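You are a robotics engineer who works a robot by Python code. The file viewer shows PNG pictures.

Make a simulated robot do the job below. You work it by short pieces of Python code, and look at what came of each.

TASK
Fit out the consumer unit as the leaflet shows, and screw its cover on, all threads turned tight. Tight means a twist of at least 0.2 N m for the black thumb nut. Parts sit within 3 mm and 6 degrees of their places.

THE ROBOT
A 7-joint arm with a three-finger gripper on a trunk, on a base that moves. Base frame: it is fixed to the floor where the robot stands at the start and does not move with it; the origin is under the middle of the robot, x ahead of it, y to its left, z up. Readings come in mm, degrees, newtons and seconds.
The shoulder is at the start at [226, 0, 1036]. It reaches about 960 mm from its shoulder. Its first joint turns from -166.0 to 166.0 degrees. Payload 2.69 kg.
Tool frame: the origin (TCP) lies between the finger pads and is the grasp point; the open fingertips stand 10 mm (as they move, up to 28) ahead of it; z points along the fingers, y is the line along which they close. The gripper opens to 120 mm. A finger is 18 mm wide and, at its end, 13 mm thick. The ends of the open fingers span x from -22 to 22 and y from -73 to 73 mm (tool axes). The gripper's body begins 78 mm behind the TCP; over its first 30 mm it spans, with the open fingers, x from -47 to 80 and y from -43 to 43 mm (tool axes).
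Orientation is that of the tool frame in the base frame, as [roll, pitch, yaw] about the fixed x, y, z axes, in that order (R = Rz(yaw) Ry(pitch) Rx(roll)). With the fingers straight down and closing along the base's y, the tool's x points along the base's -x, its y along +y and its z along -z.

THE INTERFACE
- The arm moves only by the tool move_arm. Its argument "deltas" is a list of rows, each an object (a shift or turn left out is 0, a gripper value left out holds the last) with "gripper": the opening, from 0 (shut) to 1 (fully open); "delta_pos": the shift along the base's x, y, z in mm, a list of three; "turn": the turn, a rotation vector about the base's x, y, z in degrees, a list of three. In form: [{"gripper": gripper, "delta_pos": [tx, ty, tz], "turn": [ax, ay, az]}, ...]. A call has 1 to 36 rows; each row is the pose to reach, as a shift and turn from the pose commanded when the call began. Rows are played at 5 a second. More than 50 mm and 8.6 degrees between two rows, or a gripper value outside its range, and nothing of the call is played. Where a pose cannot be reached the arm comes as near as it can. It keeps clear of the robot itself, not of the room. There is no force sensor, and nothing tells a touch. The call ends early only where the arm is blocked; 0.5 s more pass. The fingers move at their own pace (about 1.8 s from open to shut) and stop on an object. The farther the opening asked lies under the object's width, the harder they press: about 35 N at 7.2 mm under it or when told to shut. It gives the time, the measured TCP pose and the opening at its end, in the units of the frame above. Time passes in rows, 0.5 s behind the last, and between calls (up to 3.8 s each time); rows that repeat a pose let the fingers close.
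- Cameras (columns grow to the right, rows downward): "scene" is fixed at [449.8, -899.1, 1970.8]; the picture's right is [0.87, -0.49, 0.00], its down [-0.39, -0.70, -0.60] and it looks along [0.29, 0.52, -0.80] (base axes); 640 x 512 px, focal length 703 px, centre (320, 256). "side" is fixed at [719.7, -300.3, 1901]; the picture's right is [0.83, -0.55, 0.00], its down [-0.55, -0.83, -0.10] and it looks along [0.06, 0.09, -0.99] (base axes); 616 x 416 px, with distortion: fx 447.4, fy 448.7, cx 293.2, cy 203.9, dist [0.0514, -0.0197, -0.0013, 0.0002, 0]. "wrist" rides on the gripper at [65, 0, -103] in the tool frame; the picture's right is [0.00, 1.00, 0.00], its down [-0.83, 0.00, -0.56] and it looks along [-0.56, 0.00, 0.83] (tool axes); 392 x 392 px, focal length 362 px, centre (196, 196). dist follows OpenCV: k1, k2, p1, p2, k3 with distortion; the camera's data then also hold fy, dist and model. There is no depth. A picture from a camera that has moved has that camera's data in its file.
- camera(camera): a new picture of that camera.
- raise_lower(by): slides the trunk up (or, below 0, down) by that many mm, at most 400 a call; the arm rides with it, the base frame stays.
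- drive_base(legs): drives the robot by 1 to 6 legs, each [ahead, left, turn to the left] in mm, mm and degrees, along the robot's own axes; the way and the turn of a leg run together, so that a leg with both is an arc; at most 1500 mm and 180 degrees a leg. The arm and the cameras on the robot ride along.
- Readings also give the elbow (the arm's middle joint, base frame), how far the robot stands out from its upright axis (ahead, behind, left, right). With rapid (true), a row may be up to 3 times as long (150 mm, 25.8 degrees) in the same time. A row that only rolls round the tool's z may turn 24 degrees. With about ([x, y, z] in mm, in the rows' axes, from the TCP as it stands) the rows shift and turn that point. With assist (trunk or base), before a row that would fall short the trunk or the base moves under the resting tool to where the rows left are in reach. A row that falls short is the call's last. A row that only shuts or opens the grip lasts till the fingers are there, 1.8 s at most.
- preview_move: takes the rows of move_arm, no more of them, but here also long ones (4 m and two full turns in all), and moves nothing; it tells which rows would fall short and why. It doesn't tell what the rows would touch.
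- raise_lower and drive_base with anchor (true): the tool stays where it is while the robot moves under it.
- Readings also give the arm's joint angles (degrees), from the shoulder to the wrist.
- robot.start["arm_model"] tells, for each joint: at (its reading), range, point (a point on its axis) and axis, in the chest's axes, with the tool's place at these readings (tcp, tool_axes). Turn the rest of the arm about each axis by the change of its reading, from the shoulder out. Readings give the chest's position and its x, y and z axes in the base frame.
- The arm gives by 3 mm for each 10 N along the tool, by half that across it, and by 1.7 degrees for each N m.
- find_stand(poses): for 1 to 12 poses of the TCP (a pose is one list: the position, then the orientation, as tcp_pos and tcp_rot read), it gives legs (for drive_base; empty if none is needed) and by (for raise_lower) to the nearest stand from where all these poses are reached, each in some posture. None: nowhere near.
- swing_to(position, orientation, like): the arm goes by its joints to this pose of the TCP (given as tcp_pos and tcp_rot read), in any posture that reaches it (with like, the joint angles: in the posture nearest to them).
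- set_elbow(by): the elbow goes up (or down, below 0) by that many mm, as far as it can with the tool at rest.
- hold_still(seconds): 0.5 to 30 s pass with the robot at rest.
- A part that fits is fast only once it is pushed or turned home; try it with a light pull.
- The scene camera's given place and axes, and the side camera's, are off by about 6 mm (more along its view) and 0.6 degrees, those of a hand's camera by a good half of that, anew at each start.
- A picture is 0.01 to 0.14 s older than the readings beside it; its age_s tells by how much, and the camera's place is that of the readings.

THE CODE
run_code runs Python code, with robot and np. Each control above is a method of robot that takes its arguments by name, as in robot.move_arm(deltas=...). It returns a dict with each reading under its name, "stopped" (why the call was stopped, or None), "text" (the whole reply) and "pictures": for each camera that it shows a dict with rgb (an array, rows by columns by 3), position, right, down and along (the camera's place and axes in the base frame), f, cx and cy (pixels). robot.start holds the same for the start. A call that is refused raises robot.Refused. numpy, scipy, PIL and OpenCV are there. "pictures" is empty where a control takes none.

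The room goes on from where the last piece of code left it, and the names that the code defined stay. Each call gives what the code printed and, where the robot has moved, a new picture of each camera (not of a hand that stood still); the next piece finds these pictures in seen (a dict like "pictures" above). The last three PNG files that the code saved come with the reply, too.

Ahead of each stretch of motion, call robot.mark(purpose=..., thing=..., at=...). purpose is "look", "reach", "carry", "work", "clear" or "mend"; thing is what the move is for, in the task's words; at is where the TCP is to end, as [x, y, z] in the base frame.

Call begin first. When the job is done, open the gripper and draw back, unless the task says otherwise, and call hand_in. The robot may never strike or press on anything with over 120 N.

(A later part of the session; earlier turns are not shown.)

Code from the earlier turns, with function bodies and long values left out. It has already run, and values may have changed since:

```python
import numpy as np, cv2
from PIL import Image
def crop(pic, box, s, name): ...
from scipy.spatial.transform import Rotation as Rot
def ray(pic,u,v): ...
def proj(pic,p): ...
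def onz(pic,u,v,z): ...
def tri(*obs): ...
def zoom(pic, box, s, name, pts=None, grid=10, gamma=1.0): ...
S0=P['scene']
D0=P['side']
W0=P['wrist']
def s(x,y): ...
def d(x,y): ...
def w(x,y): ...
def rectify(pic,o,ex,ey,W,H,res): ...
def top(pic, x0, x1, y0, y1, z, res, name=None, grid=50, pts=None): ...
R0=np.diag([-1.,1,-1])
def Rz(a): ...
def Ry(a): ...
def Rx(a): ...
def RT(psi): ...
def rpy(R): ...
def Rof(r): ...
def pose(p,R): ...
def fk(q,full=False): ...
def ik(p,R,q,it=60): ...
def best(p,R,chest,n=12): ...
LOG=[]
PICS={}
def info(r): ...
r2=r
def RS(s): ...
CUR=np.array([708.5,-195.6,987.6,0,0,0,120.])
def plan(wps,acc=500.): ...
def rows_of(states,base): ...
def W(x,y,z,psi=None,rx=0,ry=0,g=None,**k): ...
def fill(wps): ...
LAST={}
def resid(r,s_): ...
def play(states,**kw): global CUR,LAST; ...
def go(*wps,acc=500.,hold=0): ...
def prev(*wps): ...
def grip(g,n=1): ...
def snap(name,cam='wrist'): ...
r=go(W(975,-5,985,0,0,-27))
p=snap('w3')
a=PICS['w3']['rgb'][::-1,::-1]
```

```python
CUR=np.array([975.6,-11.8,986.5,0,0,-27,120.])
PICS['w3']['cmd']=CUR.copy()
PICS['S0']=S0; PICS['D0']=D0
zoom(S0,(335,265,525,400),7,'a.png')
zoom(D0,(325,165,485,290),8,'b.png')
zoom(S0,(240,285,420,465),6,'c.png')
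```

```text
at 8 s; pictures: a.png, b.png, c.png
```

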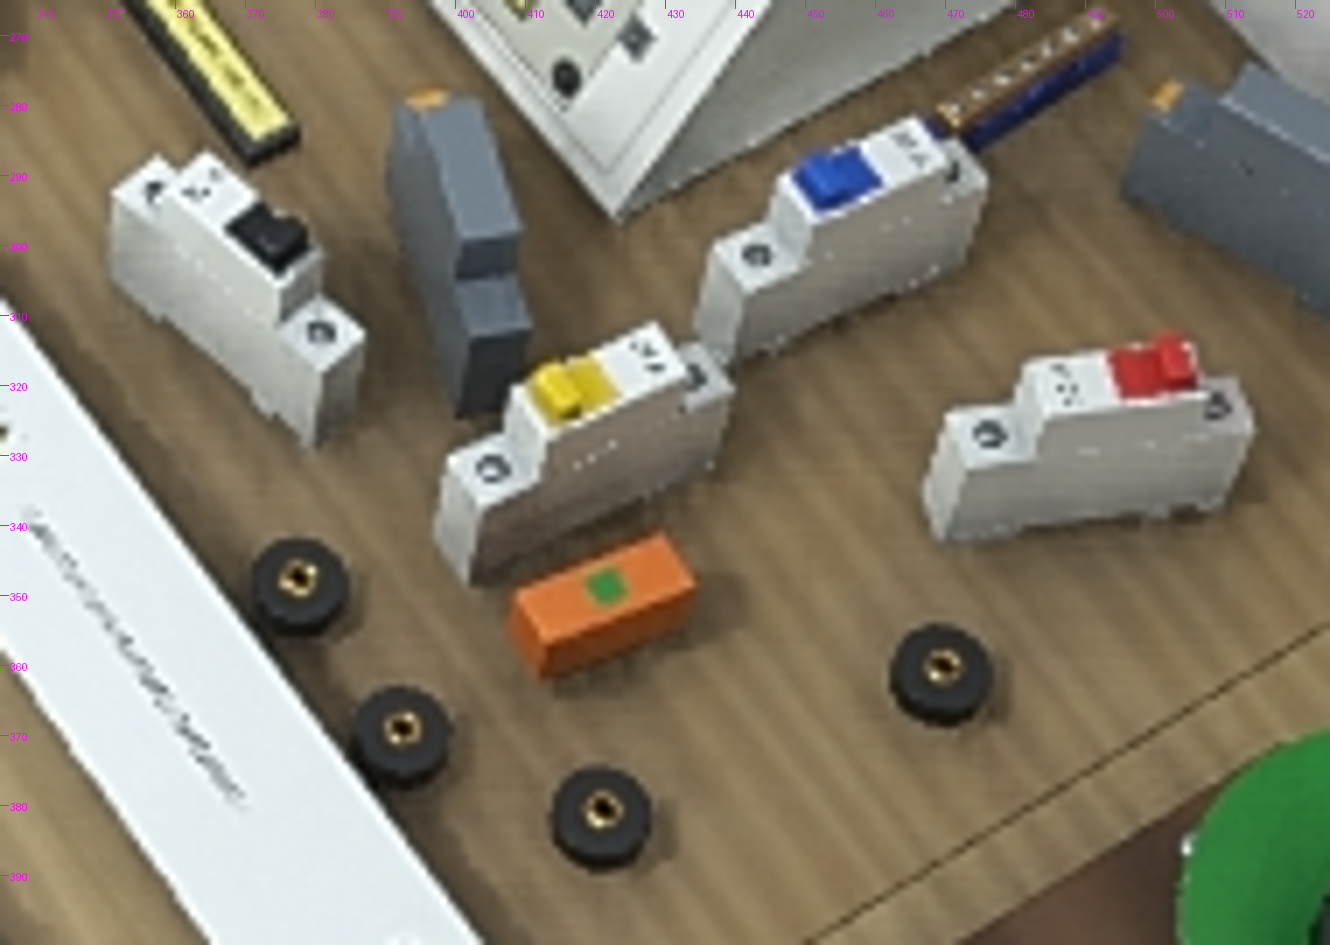

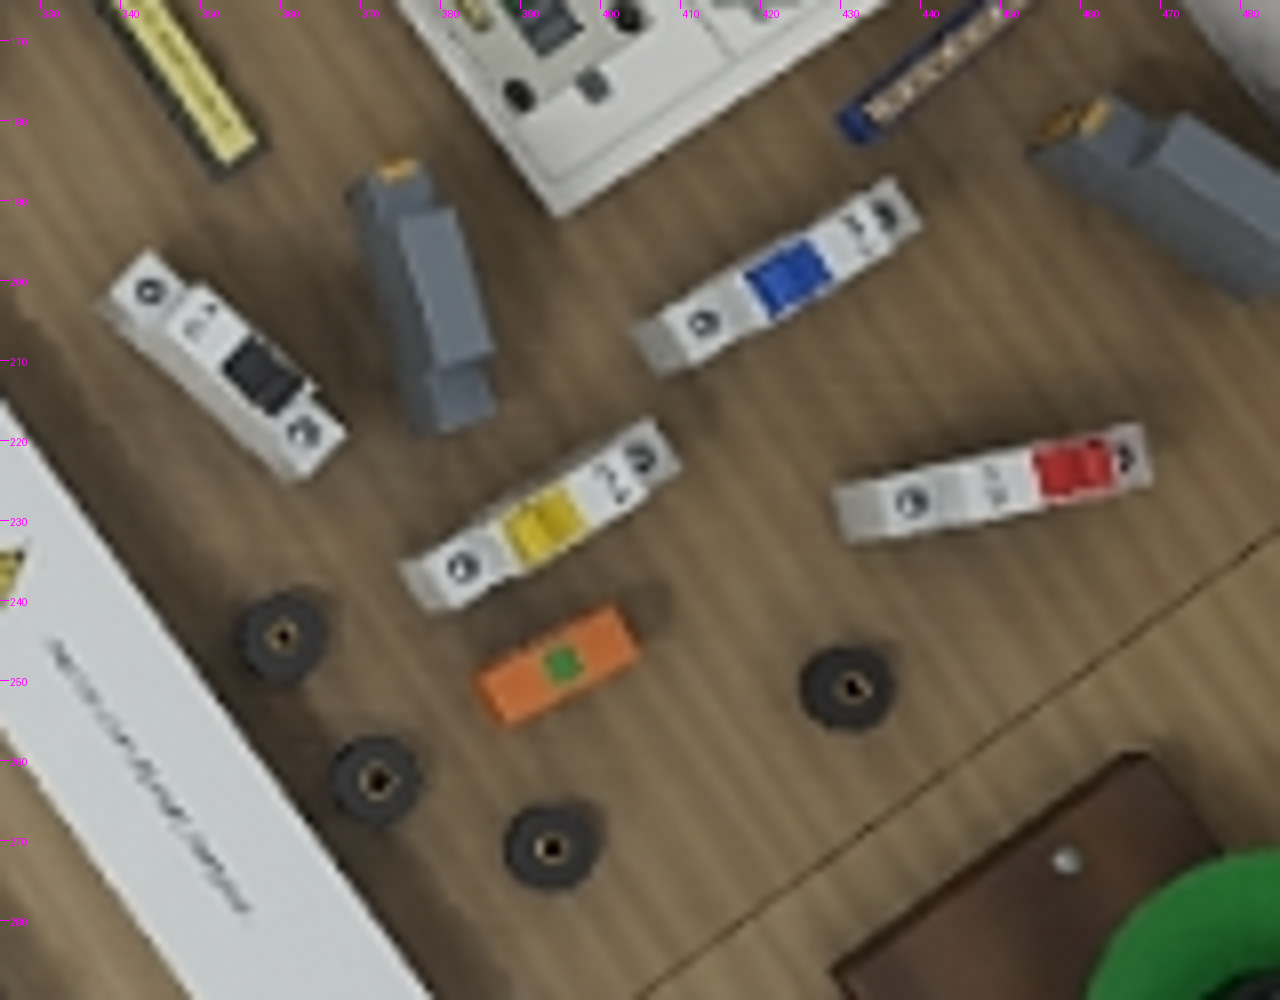

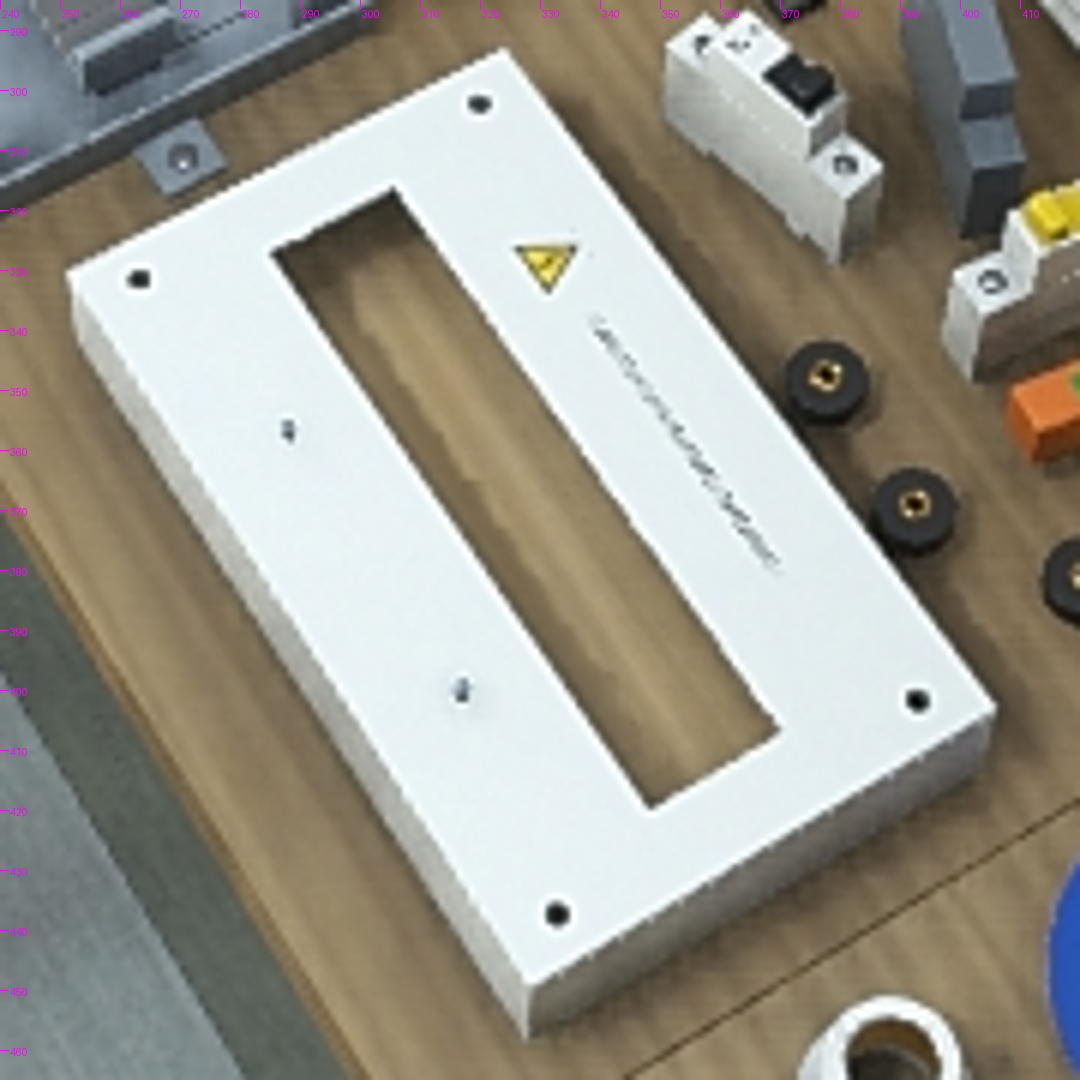

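```python
zoom(D0,(250,195,400,345),7,'a.png')
zoom(PICS['w1'],(0,0,200,240),5,'b.png')
zoom(S0,(325,190,445,300),9,'c.png')
```

```text
at 8 s; pictures: a.png, b.png, c.png
```

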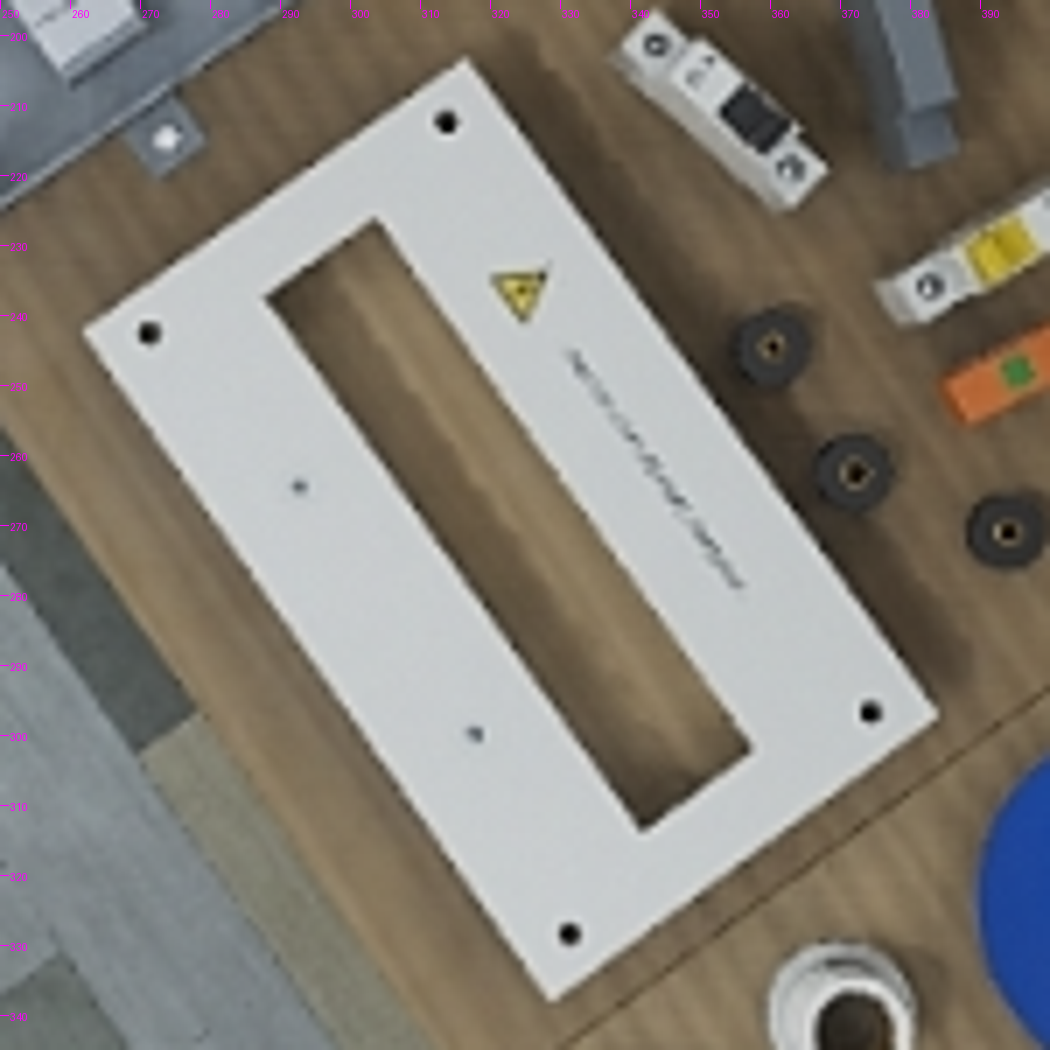

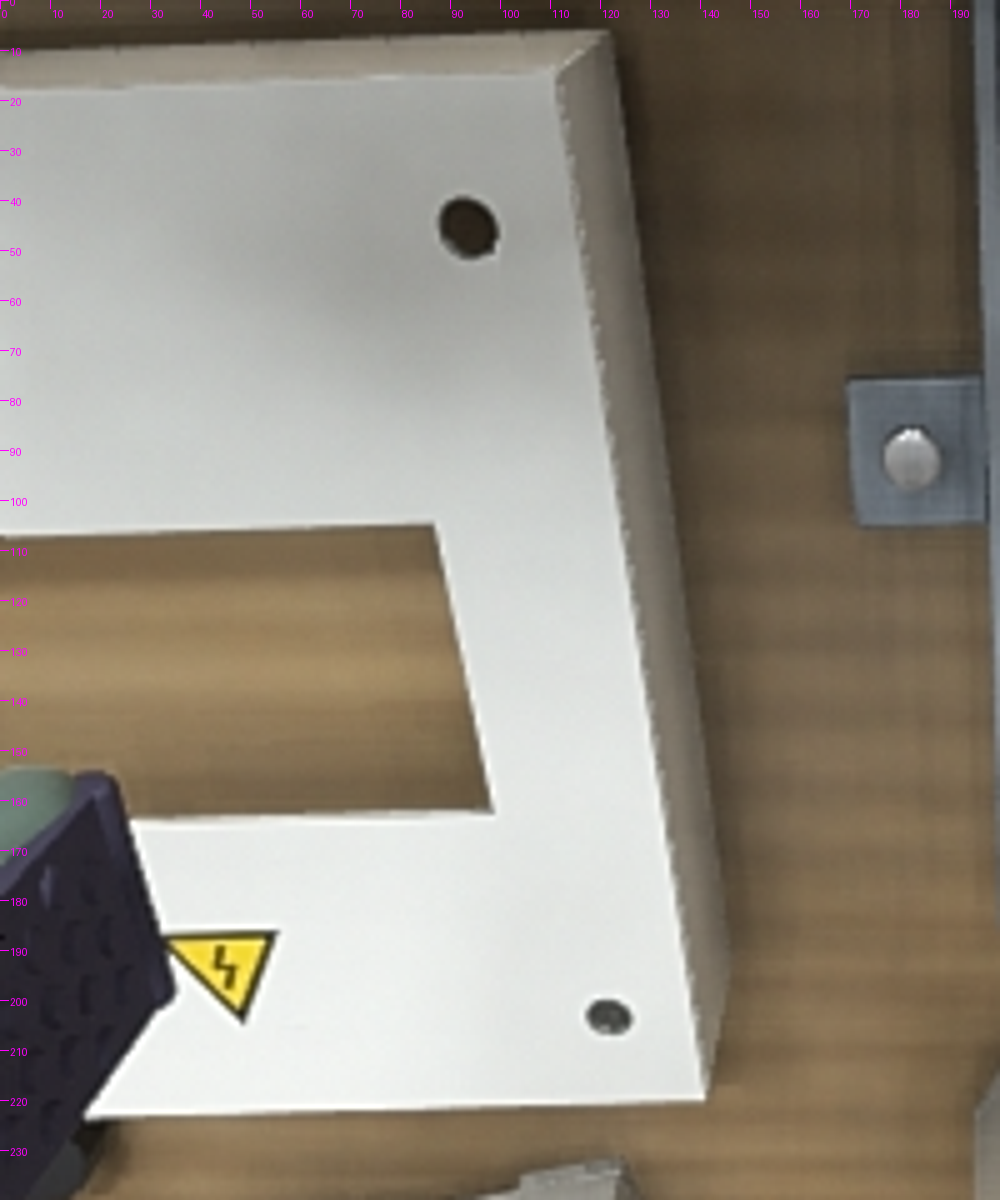

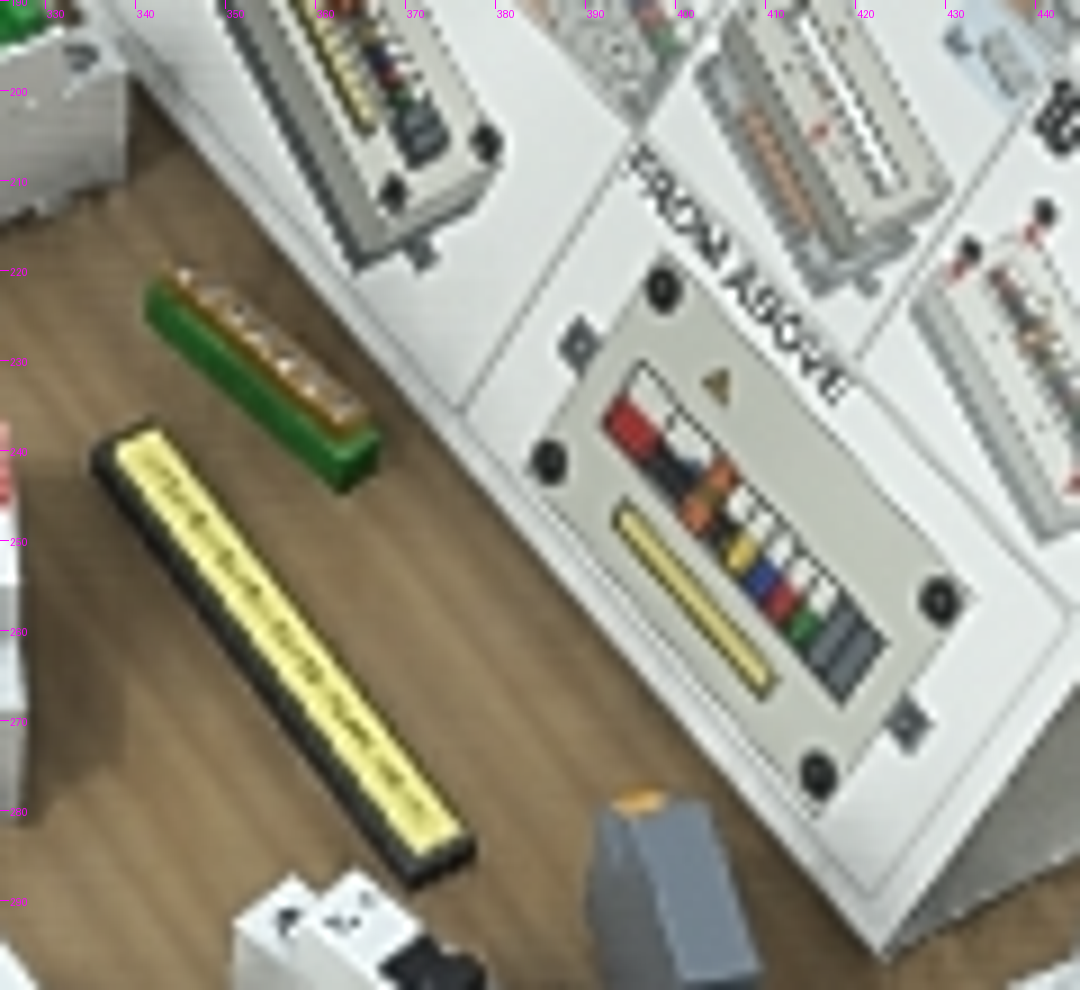

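```python
from scipy.optimize import least_squares
def Z(name,x0,y0,s): return lambda X,Y:(name,x0+X/s,y0+Y/s)
def F(name): return lambda X,Y:(name,392-X/3.5,392-Y/3.5)
sA=Z('S0',150,150,6); dA=Z('D0',160,50,6); w0=Z('w0',0,130,5)
w1a=Z('w1',170,0,5); w1b=Z('w1',0,180,3.6); w1c=Z('w1',0,0,5)
sB=Z('S0',335,265,7); dB=Z('D0',325,165,8); sC=Z('S0',240,285,6); dC=Z('D0',250,195,7); sL=Z('S0',325,190,9); dL=Z('D0',280,0,5); sL2=Z('S0',300,40,5)
w2=F('w2'); w3=F('w3')
OBS={
'tablecorner':[sA(35,470),dA(43,518),w0(822,100)],
'tabL':[sA(322,373),dA(273,416),w0(757,497)],
'tabR':[sA(722,967),dA(682,989),w1a(62,458)],
'rimNL':[sA(133,470),dA(128,540),w0(655,257)],
'rimFL':[sA(530,292),dA(448,322),w0(735,770)],
'rimFR':[sA(912,808),dA(822,850),w1a(152,928)],
'rimNR':[sA(487,1025),dA(505,1073)],
'postNL':[sA(168,372),dA(150,505),w0(555,478)],
'postFL':[sA(492,228),dA(412,335),w0(644,903)],
'postFR':[sA(838,712),dA(770,828),w1a(247,1026)],
'postNR':[sA(497,875),dA(507,1015),w1a(252,93)],
'pegN1':[sA(556,439),dA(488,470),w0(514,684)],
'pegN2':[sA(616,522),dA(548,553),w0(348,688)],
'pegE1':[sA(706,650),dA(639,682),w0(99,692),w1a(732,769)],
'pegE2':[sA(771,740),dA(702,768),w1a(479,776)],
'leafBL':[sA(977,92),dA(817,48),w0(835,1152)],
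'leafBR':[sL(885,957),dB(560,217),w2(1290,1358)],
'leafTR':[sL2(1045,686),dL(1052,645)],
'cvFL':[sC(505,47),dC(466,57),w1c(707,1100)],
'cvNL':[sC(65,272),dC(82,331),w1c(554,73)],
'cvFR':[sC(997,706),dC(939,714)],
'cvNR':[sC(528,986),dC(551,1002)],
'cvhFL':[sC(479,104),dC(446,122),w1c(609,1017)],
'cvhNL':[sC(139,279),dC(149,333),w1c(468,228)],
'cvhFR':[sC(917,700),dC(870,712)],
'cvhNR':[sC(557,914),dC(570,934)],
'cvwFL':[sC(394,186),dC(376,217),w1c(494,813)],
'cvwNL':[sC(270,254),dC(264,297),w1c(435,523)],
'cvwFR':[sC(781,731),dC(754,748)],
'cvwNR':[sC(651,809),dC(641,832)],
'scRCD1':[sA(816,260),dA(698,301),w0(539,1056)],
'scRCD2':[sA(839,293),dA(720,338),w0(474,1055)],
'scG':[sA(947,337),dA(820,384),w0(355,1105),w1b(1290,383)],
'scSPD1':[sA(771,163),dA(649,192),w0(718,1075)],
'scSPD2':[sA(916,96),dA(770,103),w0(747,1197)],
'scM1':[sA(984,692),dA(879,760),w1b(781,197)],
'scM2':[sA(1038,689),dA(924,754),w1b(746,246)],
'scK1':[sB(154,190),dB(150,291),w1b(401,319)],
'scK2':[sB(321,331),dB(304,433),w1b(180,357)],
'scB1':[sB(757,255),dB(704,323),w1b(145,617)],
'scY1':[sB(492,468),dB(463,567)],
'scR1':[sB(989,434),dB(912,501)],
'nut1':[sB(299,577),dB(283,636)],
'nut2':[sB(402,728),dB(378,780)],
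'nut3':[sB(603,809),dB(552,848)],
'nut4':[sB(943,665),dB(852,687)],
'cart':[sB(605,587),dB(562,663)],
'faTL':[sL(662,288),dL(486,659),w1b(746,727),w2(506,986)],
'faTR':[sL(940,601),dL(617,835),w1b(417,733),w2(1075,971)],
'faBL':[sL(549,462),dL(422,713),w1b(742,547),w2(511,1283)],
'faBR':[sL(817,775),dL(550,885),w1b(429,553),w2(1082,1264)],
'asTR':[sL(486,143),dL(397,565),w1b(945,691),w2(155,1047),w3(1265,1125)],
'asBR':[sL(393,193),dL(347,570),w1b(982,594),w2(74,1209),w3(1191,1282)],
'asBL':[sL2(263,705),dL(274,417),w1b(1236,657),w3(768,1185)],
'asTL':[sL2(313,673),dL(322,408),w3(843,1028)],
'nuticon':[sL2(813,925),dL(788,765),w2(1160,420)],
}
ZG={'cv':'cover','sc':'screw','nut1':'nut','nut2':'nut','nut3':'nut','nut4':'nut','post':'post','rim':'rim','peg':'peg','tab'+'L':'tab','tabR':'tab'}
def zgroup(n):
    for k,v in ZG.items():
        if n.startswith(k): return v
CT=np.array([65,0,-103.]); 
a_=np.arctan2(0.556,0.8312)
CA=np.array([[0,1,0],[-np.cos(a_),0,-np.sin(a_)],[-np.sin(a_),0,np.cos(a_)]]).T  # columns right,down,along in tool
def toolpose(pic):
    # tool pose from the given camera data, averaged with the tcp reading
    A=np.stack([pic['right'],pic['down'],pic['along']],1); U,_,Vt=np.linalg.svd(A); A=U@Vt
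    R=A@CA.T; p=np.array(pic['position'])-R@CT
    if pic.get('tcp') is not None:
        p=(p+np.array(pic['tcp']))/2
        R=Rot.from_matrix([R,Rof(pic['rot'])]).mean().as_matrix()
    return p,R
PICS['w0']['tcp']=robot.start['tcp_pos'];PICS['w0']['rot']=robot.start['tcp_rot']
PICS['w1']['tcp']=r2['tcp_pos'];PICS['w1']['rot']=r2['tcp_rot']
for n in ['w0','w1','w2','w3']:
    p_=dict(PICS[n]); t_=p_.pop('tcp'); p,R=toolpose(p_); print(n,p,np.array(t_),rpy(R),PICS[n]['rot'])
def rv(v): return Rot.from_rotvec(v,degrees=True).as_matrix()
CAL={'S':np.zeros(6),'D':np.zeros(6),'H':np.zeros(6)}; PN={}
def mkcam(pic,pos,A):
    c={k:pic[k] for k in ('f','cx','cy','fy','dist','rgb') if k in pic}
    c.update(position=pos,right=A[:,0],down=A[:,1],along=A[:,2]); return c
def cam(name,cal=None,pn=None):
    cal=cal or CAL; pic=PICS[name]
    if name[0] in 'SD':
        e=cal[name[0]]; A=np.stack([pic['right'],pic['down'],pic['along']],1)
        return mkcam(pic,pic['position']+e[:3],rv(e[3:])@A)
    if 'tp' not in pic: pic['tp']=toolpose(pic)
    p,R=pic['tp']; n=(PN if pn is None else pn).get(name,np.zeros(6)); e=cal['H']
    p=p+n[:3]; R=rv(n[3:])@R
    c=mkcam(pic,p+R@(CT+e[:3]),R@rv(e[3:])@CA); c['p']=p;c['R']=R
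    return c
XP={}; ZV={}
def ba(verbose=True):
    global CAL,PN,XP,ZV
    names=[n for n in OBS if len(OBS[n])>=2 or zgroup(n)]
    wn=sorted({o[0] for n in names for o in OBS[n] if o[0][0]=='w'})
    groups=sorted({zgroup(n) for n in names if zgroup(n)})
    X0=[]
    for n in names:
        if n in XP: X0.append(XP[n])
        elif len(OBS[n])>=2: X0.append(tri(*[(cam(o[0]),o[1],o[2]) for o in OBS[n]])[0])
        else: X0.append(onz(cam(OBS[n][0][0]),*OBS[n][0][1:],ZV[zgroup(n)]))
    X0=np.array(X0); z0=[np.mean([x[2] for n,x in zip(names,X0) if zgroup(n)==g]) for g in groups]
    x0=np.r_[CAL['S'],CAL['D'],CAL['H'],np.concatenate([PN.get(n,np.zeros(6)) for n in wn]),z0,X0.ravel()]
    by={}
    for i,n in enumerate(names):
        for o in OBS[n]: by.setdefault(o[0],[]).append((i,o[1],o[2]))
    by={k:np.array(v) for k,v in by.items()}
    gi=np.array([(i,groups.index(zgroup(n))) for i,n in enumerate(names) if zgroup(n)])
    def un(x):
        cal={'S':x[:6],'D':x[6:12],'H':x[12:18]}; k=18
        pn={n:x[k+6*i:k+6*i+6] for i,n in enumerate(wn)}; k+=6*len(wn)
        return cal,pn,x[k:k+len(groups)],x[k+len(groups):].reshape(-1,3)
    def res(x,det=False):
        cal,pn,zs,X=un(x); out=[]; dd={}
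        for k,v in by.items():
            e=proj(cam(k,cal,pn),X[v[:,0].astype(int)])-v[:,1:]; dd[k]=e
            out.append(e.ravel()/(0.3 if k[0]!='w' else 0.4))
        if det: return dd
        out+= [cal['S']/[5,5,5,.5,.5,.5],cal['D']/[5,5,5,.5,.5,.5],cal['H']/[2,2,2,.3,.3,.3]]+[pn[n]/[.4,.4,.4,.08,.08,.08] for n in wn]
        out.append((X[gi[:,0],2]-zs[gi[:,1]])/0.15)
        return np.concatenate(out)
    sol=least_squares(res,x0,loss='soft_l1',f_scale=1.5,x_scale=1.0,max_nfev=25)
    CAL,pn,zs,X=un(sol.x); PN.update(pn); XP.update(dict(zip(names,X))); ZV.update(dict(zip(groups,zs)))
    cov=np.linalg.inv(sol.jac.T@sol.jac); sd=np.sqrt(np.diag(cov))
    print('CAL',CAL,'\nsd H',sd[12:18]); print('Z',{k:round(v,1) for k,v in ZV.items()},sd[18+6*len(wn):][:len(groups)])
    for k,e in res(sol.x,True).items():
        bad=[(names[int(by[k][i,0])],e[i].round(1).tolist()) for i in range(len(e)) if np.linalg.norm(e[i])>0.9]
        print(k,'rms %.2f'%np.sqrt((e**2).mean()),PN.get(k,''),bad)
    if verbose:
        for n in names: print(n,XP[n].round(1))
ba()
```

```text
w0 [ 508.3   141.04 1046.6 ] [ 509.   140.4 1048.6] [-179.99   -0.   -179.77] [180.0, 0.1, 180.0]
w1 [ 708.62 -194.76  987.45] [ 708.2 -195.6  987.7] [ 179.91   -0.05 -179.76] [180.0, 0.1, 180.0]
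w2 [ 976.19 -213.76  966.93] [ 975.1 -214.4  966.5] [ 179.89   26.83 -179.92] [179.8, 26.8, 179.8]
w3 [975.76 -11.1  987.07] [976.1 -11.7 986.9] [179.95  27.07 179.95] [179.8, 26.9, 179.8]
CAL {'S': array([-1.13,  3.42, -2.42,  0.06,  0.04, -0.34]), 'D': array([ 0.44, -1.72,  0.88, -0.04, -0.02,  0.33]), 'H': array([ 5.48,  0.76, -2.14, -0.09, -0.08, -0.01])} 
sd H [2.21 1.9  1.63 0.12 0.14 0.08]
Z {'cover': np.float64(843.9), 'nut': np.float64(814.9), 'peg': np.float64(811.5), 'post': np.float64(878.5), 'rim': np.float64(823.4), 'screw': np.float64(848.5), 'tab': np.float64(811.2)} [2.02 2.32 2.08 1.91 2.03 2.01 2.15]
S0 rms 0.26  [('tabL', [-0.2, 1.1]), ('postFR', [0.1, -1.0])]
D0 rms 0.25  [('postFL', [-0.0, -1.5])]
w0 rms 0.21 [-0.22 -0.16 -0.09 -0.04  0.03  0.03] []
w1 rms 0.20 [-0.25  0.54 -0.46  0.02 -0.03  0.  ] []
w2 rms 0.13 [-0.05  0.33  0.68  0.08 -0.01  0.  ] []
w3 rms 0.10 [-0.   -0.8   0.17 -0.04 -0.01 -0.03] []
tablecorner [613.3 107.7 802.6]
tabL [716.5  88.3 811.2]
tabR [ 728.1 -204.1  811.1]
rimNL [640.   72.7 823.3]
rimFL [797.4  78.3 823.4]
rimFR [ 807.3 -189.1  823.3]
rimNR [ 650.4 -194.4  822.7]
postNL [657.1  60.  878.5]
postFL [781.   64.5 878.5]
postFR [ 789.1 -176.5  878.5]
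postNR [ 666.8 -180.6  878.7]
pegN1 [778.3  20.7 811.5]
pegN2 [780.1 -22.9 811.5]
pegE1 [782.1 -88.6 811.4]
pegE2 [ 783.7 -132.6  811.4]
leafBL [991.1  95.7 811.7]
leafBR [1007.3 -322.3  808.5]
leafTR [1157.  -317.  1066.7]
cvFL [ 829.2 -240.   844. ]
cvNL [ 669.4 -245.9  844. ]
cvFR [ 838.6 -507.9  843.9]
cvNR [ 679.3 -513.8  843.9]
cvhFL [ 811.4 -254.9  844. ]
cvhNL [ 687.6 -259.3  843.9]
cvhFR [ 819.6 -494.9  843.9]
cvhNR [ 696.7 -499.6  843.9]
cvwFL [ 773.1 -268.5  844. ]
cvwNL [ 726.9 -270.2  843.9]
cvwFR [ 780.6 -483.6  843.9]
cvwNR [ 735.3 -485.6  843.9]
scRCD1 [884.3  20.8 848.5]
scRCD2 [883.7   3.  848.5]
scG [907.2 -34.5 848.6]
scSPD1 [892.4  69.7 848.6]
scSPD2 [953.7  73.5 848.5]
scM1 [ 842.5 -174.8  848.5]
scM2 [ 858.5 -182.8  848.5]
scK1 [ 883.4 -272.   848.5]
scK2 [ 897.9 -332.6  848.5]
scB1 [1014.6 -370.   848.5]
scY1 [ 914.8 -390.4  848.5]
scR1 [1035.  -446.6  848.5]
nut1 [ 864.6 -379.   814.9]
nut2 [ 864.  -430.3  814.9]
nut3 [ 896.3 -475.6  814.9]
nut4 [ 998.3 -485.3  814.9]
cart [ 926.1 -429.7  834.1]
faTL [1036.3 -180.2  872.2]
faTR [1040.6 -282.9  871.4]
faBL [1009.3 -180.9  827.3]
faBR [1013.9 -283.7  825.8]
asTR [1030.1 -117.9  863.9]
asBR [1015.4 -103.7  839.7]
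asBL [1022.1  -25.9  857.8]
asTL [1036.6  -39.7  882.1]
nuticon [1091.3 -299.4  957.8]
at 8 s; pictures: none, as the robot has not moved
```

```python
def T(*obs): return tri(*[(cam(o[0]),o[1],o[2]) for o in obs])
def O(o,z): return onz(cam(o[0]),o[1],o[2],z).round(1)
print('bus top near R',T(sA(819,540),dA(725,590),w0(172,872),w1a(775,1057)))
print('bus top far R',T(sA(835,527),dA(738,578),w0(177,890),w1a(778,1094)))
print('bus bot near R',T(sA(820,573),w0(200,807),w1a(745,990)))
print('bus top near L',T(sA(600,281),dA(503,312),w0(703,848)))
print('tooth tip',T(w0(242,895),w1a(800,1119),dA(752,535)))
print('slot outer R',O(w1a(540,55),809),O(w1a(535,170),809),'inner',O(w1a(571,72),809),O(w1a(566,146),809))
print('slot outer L',O(w0(428,325),809),O(w0(436,370),809),'inner',O(w0(412,333),809),O(w0(417,360),809))
print('slot',T(w1a(535,170),sA(513,866),dA(500,903)),T(w0(436,370),sA(305,562),dA(292,605)))
print('rail line1 near',T(w1a(443,355),dA(567,893),sA(592,840)))
for X,Y in [(320,362),(443,355),(565,352),(689,348),(813,344),(938,340),(1064,337),(428,585),(543,582),(659,579),(777,575),(893,572),(1010,568)]: print('rail',O(w1a(X,Y),817))
for X,Y in [(303,713),(407,709),(511,705),(616,702),(721,699),(826,696),(931,693),(1037,690)]: print('tick',O(w1a(X,Y),807))
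print('tick',T(w1a(303,713),sA(787,823),dA(711,852)),T(w1a(1037,690),w0(283,648)),T(w1a(721,699),w0(73,650)))
print('green bar',T(w1b(832,421),sL(340,493)),T(w1b(1044,394),sL(147,320)),T(w1b(833,451),sL(337,458)),T(w1b(1051,425),sL(143,290),w0(262,1110)))
bB=Z('S0',420,220,9); bD=Z('D0',390,130,9)
print('blue',T(bB(456,548),bD(402,438)),T(bB(650,428),bD(570,302)))
zoom(PICS['w1'],(215,280,305,330),12,'a.png')
zoom(PICS['w0'],(0,330,70,380),14,'b.png')
zoom(PICS['w1'],(40,340,110,392),14,'c.png')
```

```text
bus top near R (array([832.2, -77. , 827.6]), [0.2, 2.3, 1.4, 1.0])
bus top far R (array([838.9, -76.1, 829.3]), [0.4, 2.2, 0.7, 1.5])
bus bot near R (array([832.2, -75.4, 806.4]), [0.7, 0.6, 0.2])
bus top near L (array([819.4,  67.6, 829. ]), [1.0, 1.1, 1.9])
tooth tip (array([853.8, -64.4, 818.7]), [0.3, 0.3, 0.3])
slot outer R [ 671.5 -135.8  809. ] [ 686.5 -134.6  809. ] inner [ 673.7 -131.1  809. ] [ 683.3 -130.5  809. ]
slot outer L [667.5  16.2 809. ] [680.1  16.  809. ] inner [669.7  12.2 809. ] [677.3  12.  809. ]
slot (array([ 686.1, -134.2,  808.4]), [0.6, 0.6, 1.1]) (array([679.4,  16.6, 809.4]), [0.5, 1.2, 1.2])
rail line1 near (array([ 710.2, -147.1,  821.6]), [0.9, 0.3, 0.6])
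rail [ 711.6 -164.9  817. ]
rail [ 710.6 -146.7  817. ]
rail [ 710.1 -128.6  817. ]
rail [ 709.5 -110.3  817. ]
rail [708.9 -92.  817. ]
rail [708.3 -73.6 817. ]
rail [707.8 -55.  817. ]
rail [ 746.5 -145.5  817. ]
rail [ 746.  -127.2  817. ]
rail [ 745.5 -108.8  817. ]
rail [744.8 -90.1 817. ]
rail [744.3 -71.7 817. ]
rail [743.6 -53.2 817. ]
tick [ 773.7 -163.2  807. ]
tick [ 773.  -145.3  807. ]
tick [ 772.2 -127.4  807. ]
tick [ 771.6 -109.4  807. ]
tick [771.  -91.4 807. ]
tick [770.4 -73.5 807. ]
tick [769.9 -55.5 807. ]
tick [769.3 -37.5 807. ]
tick (array([ 771. , -164.3,  811.1]), [1.0, 2.1, 2.3]) (array([768.6, -38.3, 808.6]), [0.0, 0.0]) (array([769.4, -92.5, 809.2]), [0.5, 0.5])
green bar (array([ 972.7, -151.5,  805.7]), [0.1, 0.1]) (array([960.4, -84.1, 805.3]), [0.1, 0.1]) (array([ 970.7, -152.1,  820. ]), [0.4, 0.4]) (array([960.2, -83.7, 816.6]), [1.4, 0.9, 0.8])
blue (array([1102.3, -346.6,  824.3]), [0.2, 0.2]) (array([1161.2, -341. ,  822.7]), [0.2, 0.2])
at 8 s; pictures: a.png, b.png, c.png
```

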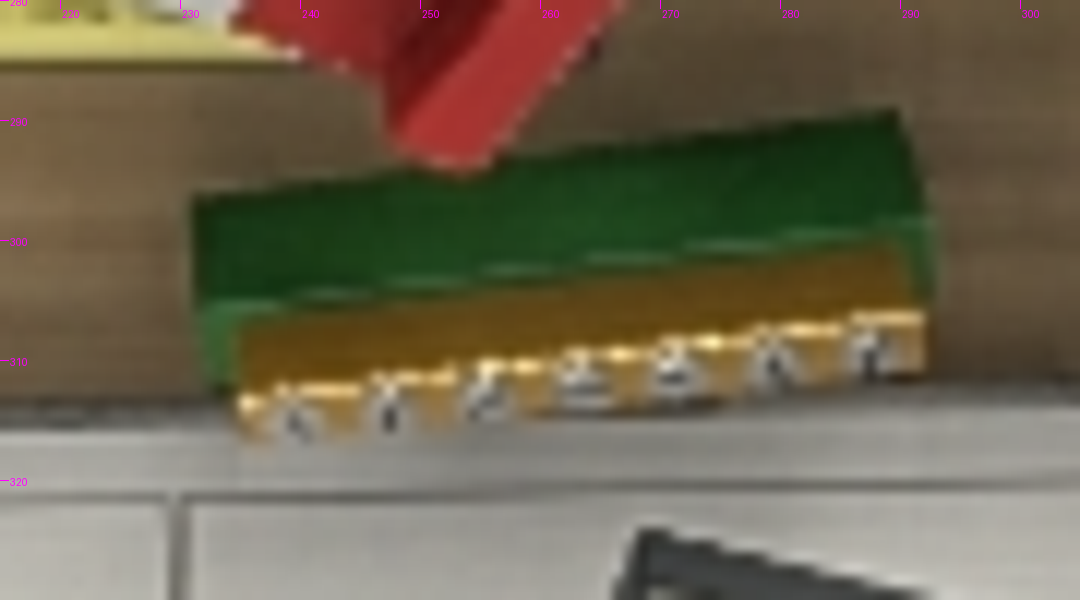

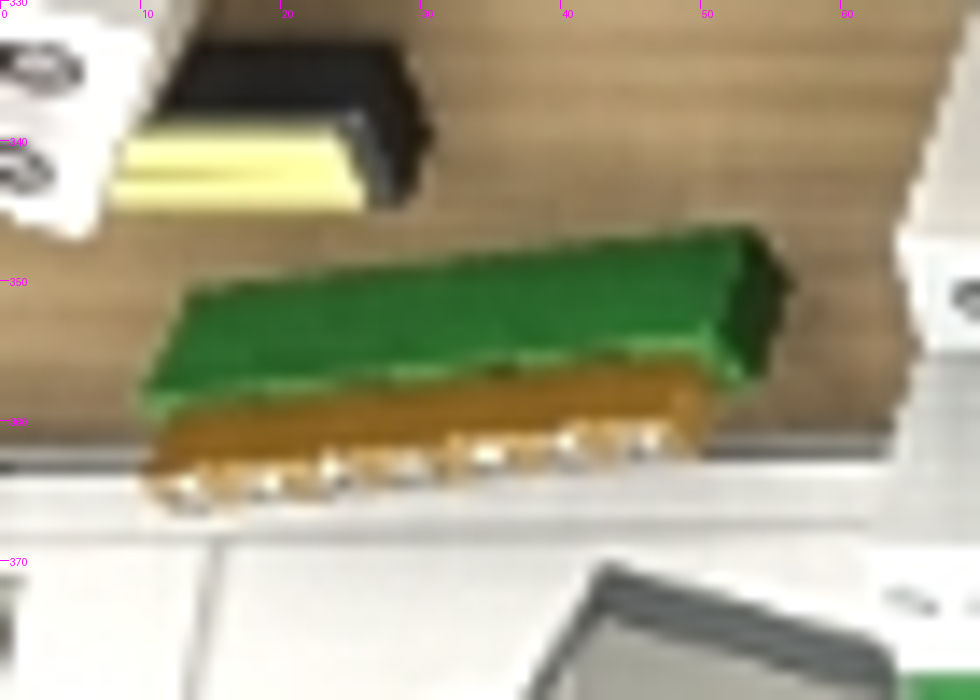

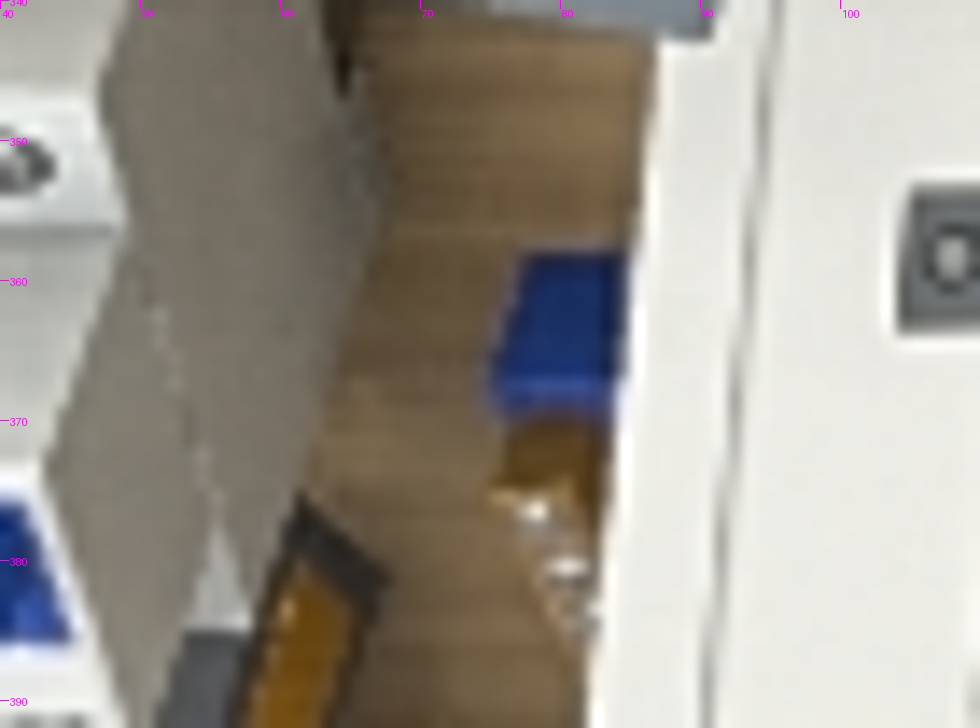

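```python
robot.mark(purpose='reach',thing='busbar',at=[832,-4,835])
r=go(W(834,-50,915,95,0,0,45)); print(r['text'])
p=snap('w4')
zoom(p,(0,0,392,392),3.5,'a.png',grid=20)
```

```text
t 12.2 cmd [834. -50. 915.  95.   0.   0.  45.] dp [-1.9 -0.2 -3.5] dr [-0.11  0.09  0.1 ] open 44.8 q [-86.0, 103.7, 76.4, 97.8, 74.2, 101.2, 69.9]
time: 12.2
tcp_pos: [832.1, -50.2, 911.5]
tcp_rot: [179.9, -0.1, -84.9]
opening: 44.8
joint angles: [-86.0, 103.7, 76.4, 97.8, 74.2, 101.2, 69.9]
elbow: [483.5, 11.5, 1070.4]
joints allow a turn about the tool's z of: [100.0, -90.0]
trunk travel left (down, up): [-553.0, 60.0]
robot x, y, heading: [199.0, -336.7, 0.2]
stands out: [677.0, 306.0, 410.0, 306.0]
chest position: [326.2, -335.9, 975.9]
chest axes: [[1.0, 0.0001, 0.0], [-0.0001, 1.0, 0.0], [0.0, 0.0, 1.0]]
at 12 s; pictures: scene, wrist, side, a.png
```

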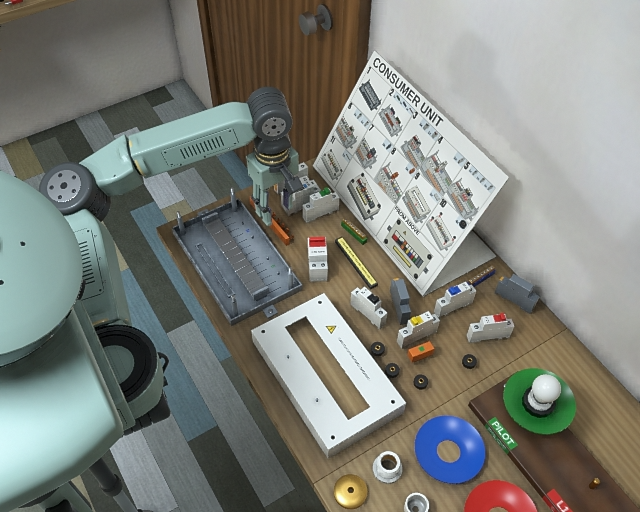

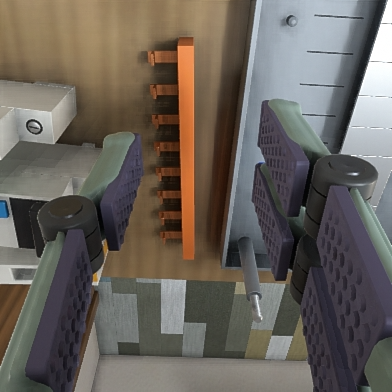

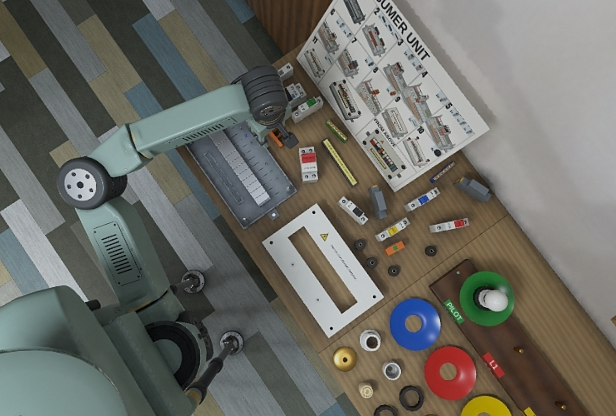

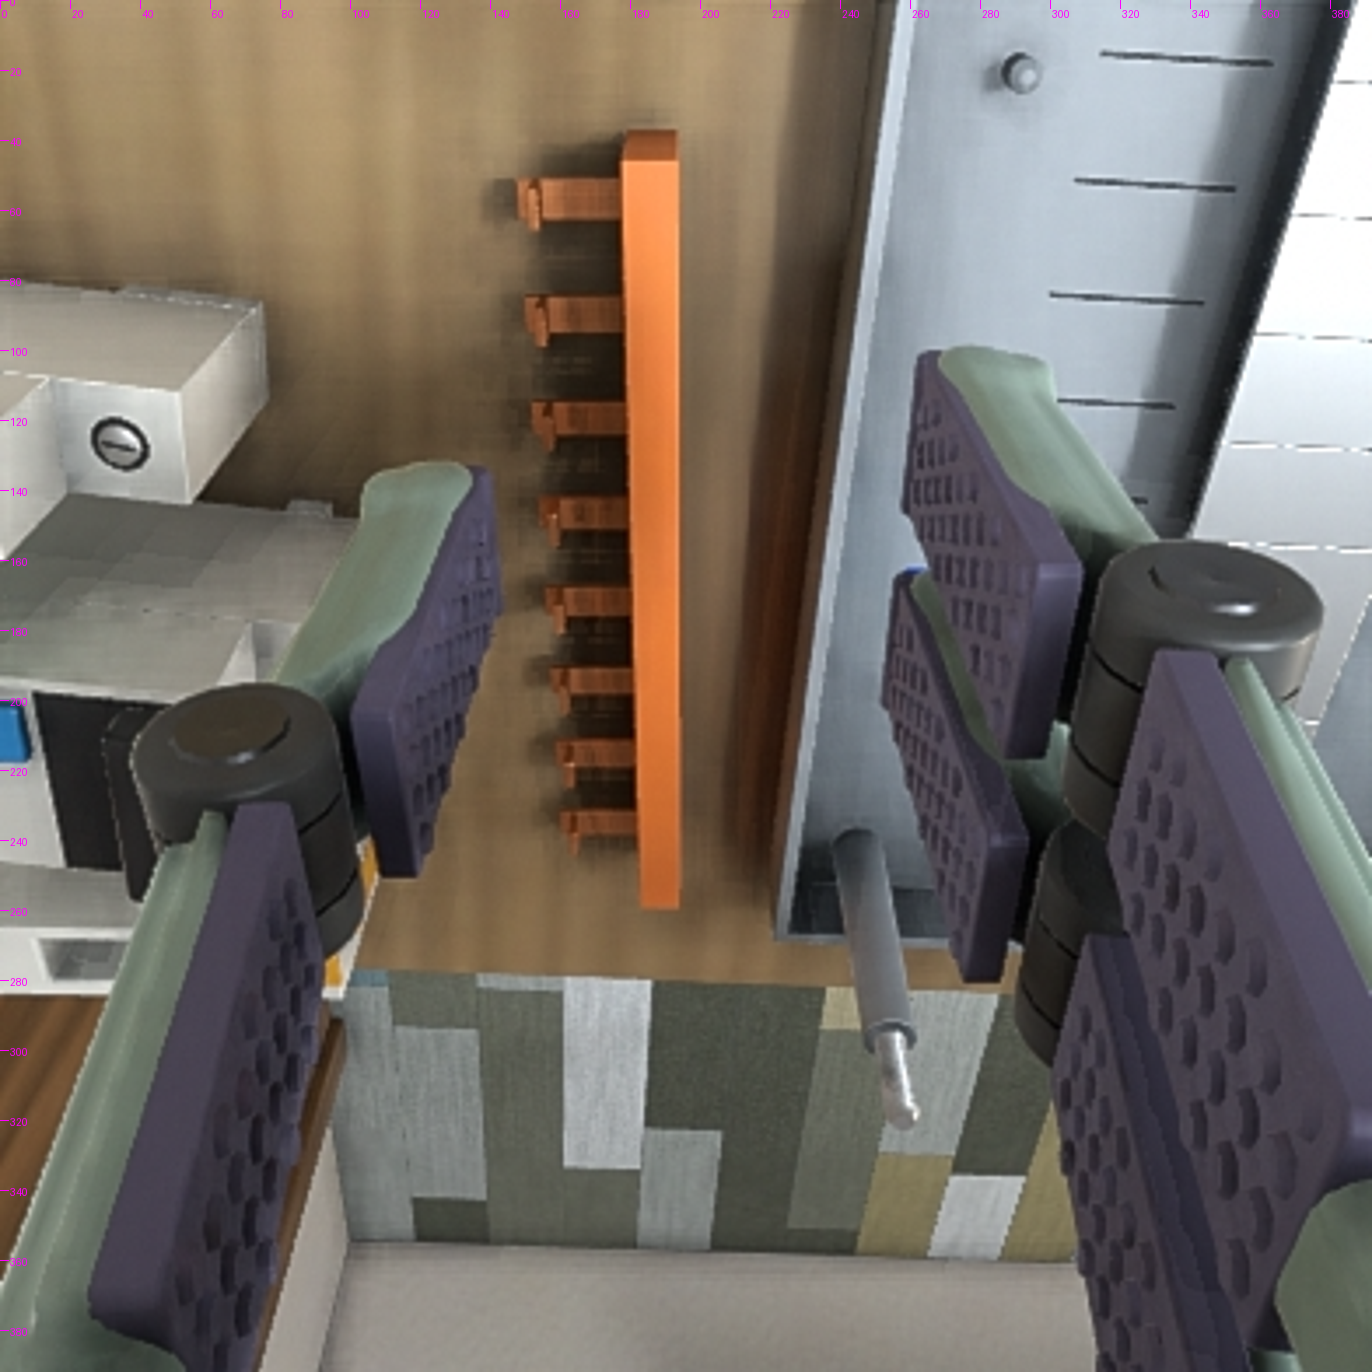

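```python
w4=Z('w4',0,0,3.5)
OBS['scG'].append(w4(120,443)); OBS['postFL'].append(w4(904,1116)); OBS['rimFL'].append(w4(776,938))
OBS['postFL']=[o for o in OBS['postFL'] if o[0]!='D0']
OBS['pegE1']=[w1a(735,776),w4(1023,76),w0(97,697)]; OBS['pegE2']=[w1a(482,783),dA(702,768)]
OBS['tick4']=[w1a(721,699),w4(1101,53),w0(73,650)]
OBS['tick5']=[w1a(826,696),w4(1075,180),w0(142,649)]
OBS['tick6']=[w1a(931,693),w4(1050,294),w0(213,648)]
OBS['tick7']=[w1a(1037,690),w0(283,648)]
OBS['busTNR']=[sA(819,540),w0(172,872),w1a(775,1057),w4(679,160)]
OBS['busTFR']=[sA(835,527),w0(177,890),w1a(778,1094),w4(623,160)]
OBS['busTNL']=[sA(600,281),w0(703,848),w4(679,908)]
OBS['busTFL']=[sA(614,270),w0(700,865),w4(640,908)]
OBS['tblbus']=[sA(820,573),w0(200,807),w1a(745,990),w4(677,130)]
OBS['tblG']=[w1b(832,421),sL(340,493)]
OBS['tblG2']=[w1b(1044,394),sL(147,320)]
OBS['tblcv']=[w1c(610,30),sC(73,325)]
ZG.update({'tick':'floor','busT':'bus','tbl':'table','tablecorner':'table'})
ba(False)
for n in OBS:
    if n.startswith(('bus','tbl','tick','post','peg','rim','table')): print(n,XP[n].round(1))
zoom(PICS['w4'],(90,85,320,290),6,'a.png')
```

```text
CAL {'S': array([-2.16,  5.94,  0.4 , -0.08,  0.02, -0.5 ]), 'D': array([ 1.31, -2.43,  2.86, -0.03, -0.05,  0.21]), 'H': array([ 3.14,  0.38, -1.7 , -0.14, -0.06,  0.01])} 
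sd H [1.16 1.35 1.56 0.1  0.1  0.08]
Z {'cover': np.float64(845.4), 'nut': np.float64(817.5), 'peg': np.float64(811.6), 'post': np.float64(878.0), 'rim': np.float64(823.2), 'screw': np.float64(847.7), 'tab': np.float64(810.3), 'bus': np.float64(827.7), 'floor': np.float64(807.7), 'table': np.float64(804.9)} [1.85 1.86 1.87 2.06 1.88 1.76 1.85 1.82 2.   1.9 ]
S0 rms 0.32  [('tabL', [-0.2, 1.2]), ('tblcv', [0.5, 2.2])]
D0 rms 0.16  []
w0 rms 0.40 [ 0.09 -0.22 -0.17 -0.03  0.02  0.07] [('tablecorner', [-1.1, 0.3]), ('busTNL', [-1.1, -1.4]), ('busTFL', [0.3, -0.9])]
w1 rms 0.20 [-0.5   0.17 -0.14 -0.01  0.    0.01] []
w4 rms 0.18 [-0.53  4.13  0.44  0.07  0.05  0.  ] []
w2 rms 0.11 [-0.14 -0.03 -0.08  0.06  0.01 -0.03] []
w3 rms 0.08 [-0.24 -0.4  -0.09 -0.02  0.02 -0.03] []
tablecorner [615.  107.1 804.8]
rimNL [642.2  72.7 823.2]
rimFL [800.   78.3 823.2]
rimFR [ 809.1 -189.7  823.2]
rimNR [ 651.9 -195.1  823.2]
postNL [659.4  60.1 878. ]
postFL [783.5  64.4 878. ]
postFR [ 791.2 -177.1  878. ]
postNR [ 668.8 -181.1  878. ]
pegN1 [780.5  20.7 811.6]
pegN2 [782.2 -22.9 811.5]
pegE1 [784.7 -88.8 811.6]
pegE2 [ 786.6 -132.6  811.6]
tick4 [772.6 -92.5 807.7]
tick5 [771.8 -74.6 807.7]
tick6 [771.3 -56.6 807.7]
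tick7 [770.9 -38.5 807.7]
busTNR [834.4 -76.  827.7]
busTFR [842.2 -75.1 827.8]
busTNL [822.   67.4 827.7]
busTFL [829.8  67.8 827.8]
tblbus [834.8 -75.6 804.9]
tblG [ 975.2 -152.   804.9]
tblG2 [962.7 -84.7 804.9]
tblcv [ 670.8 -245.9  805. ]
at 12 s; pictures: a.png
```

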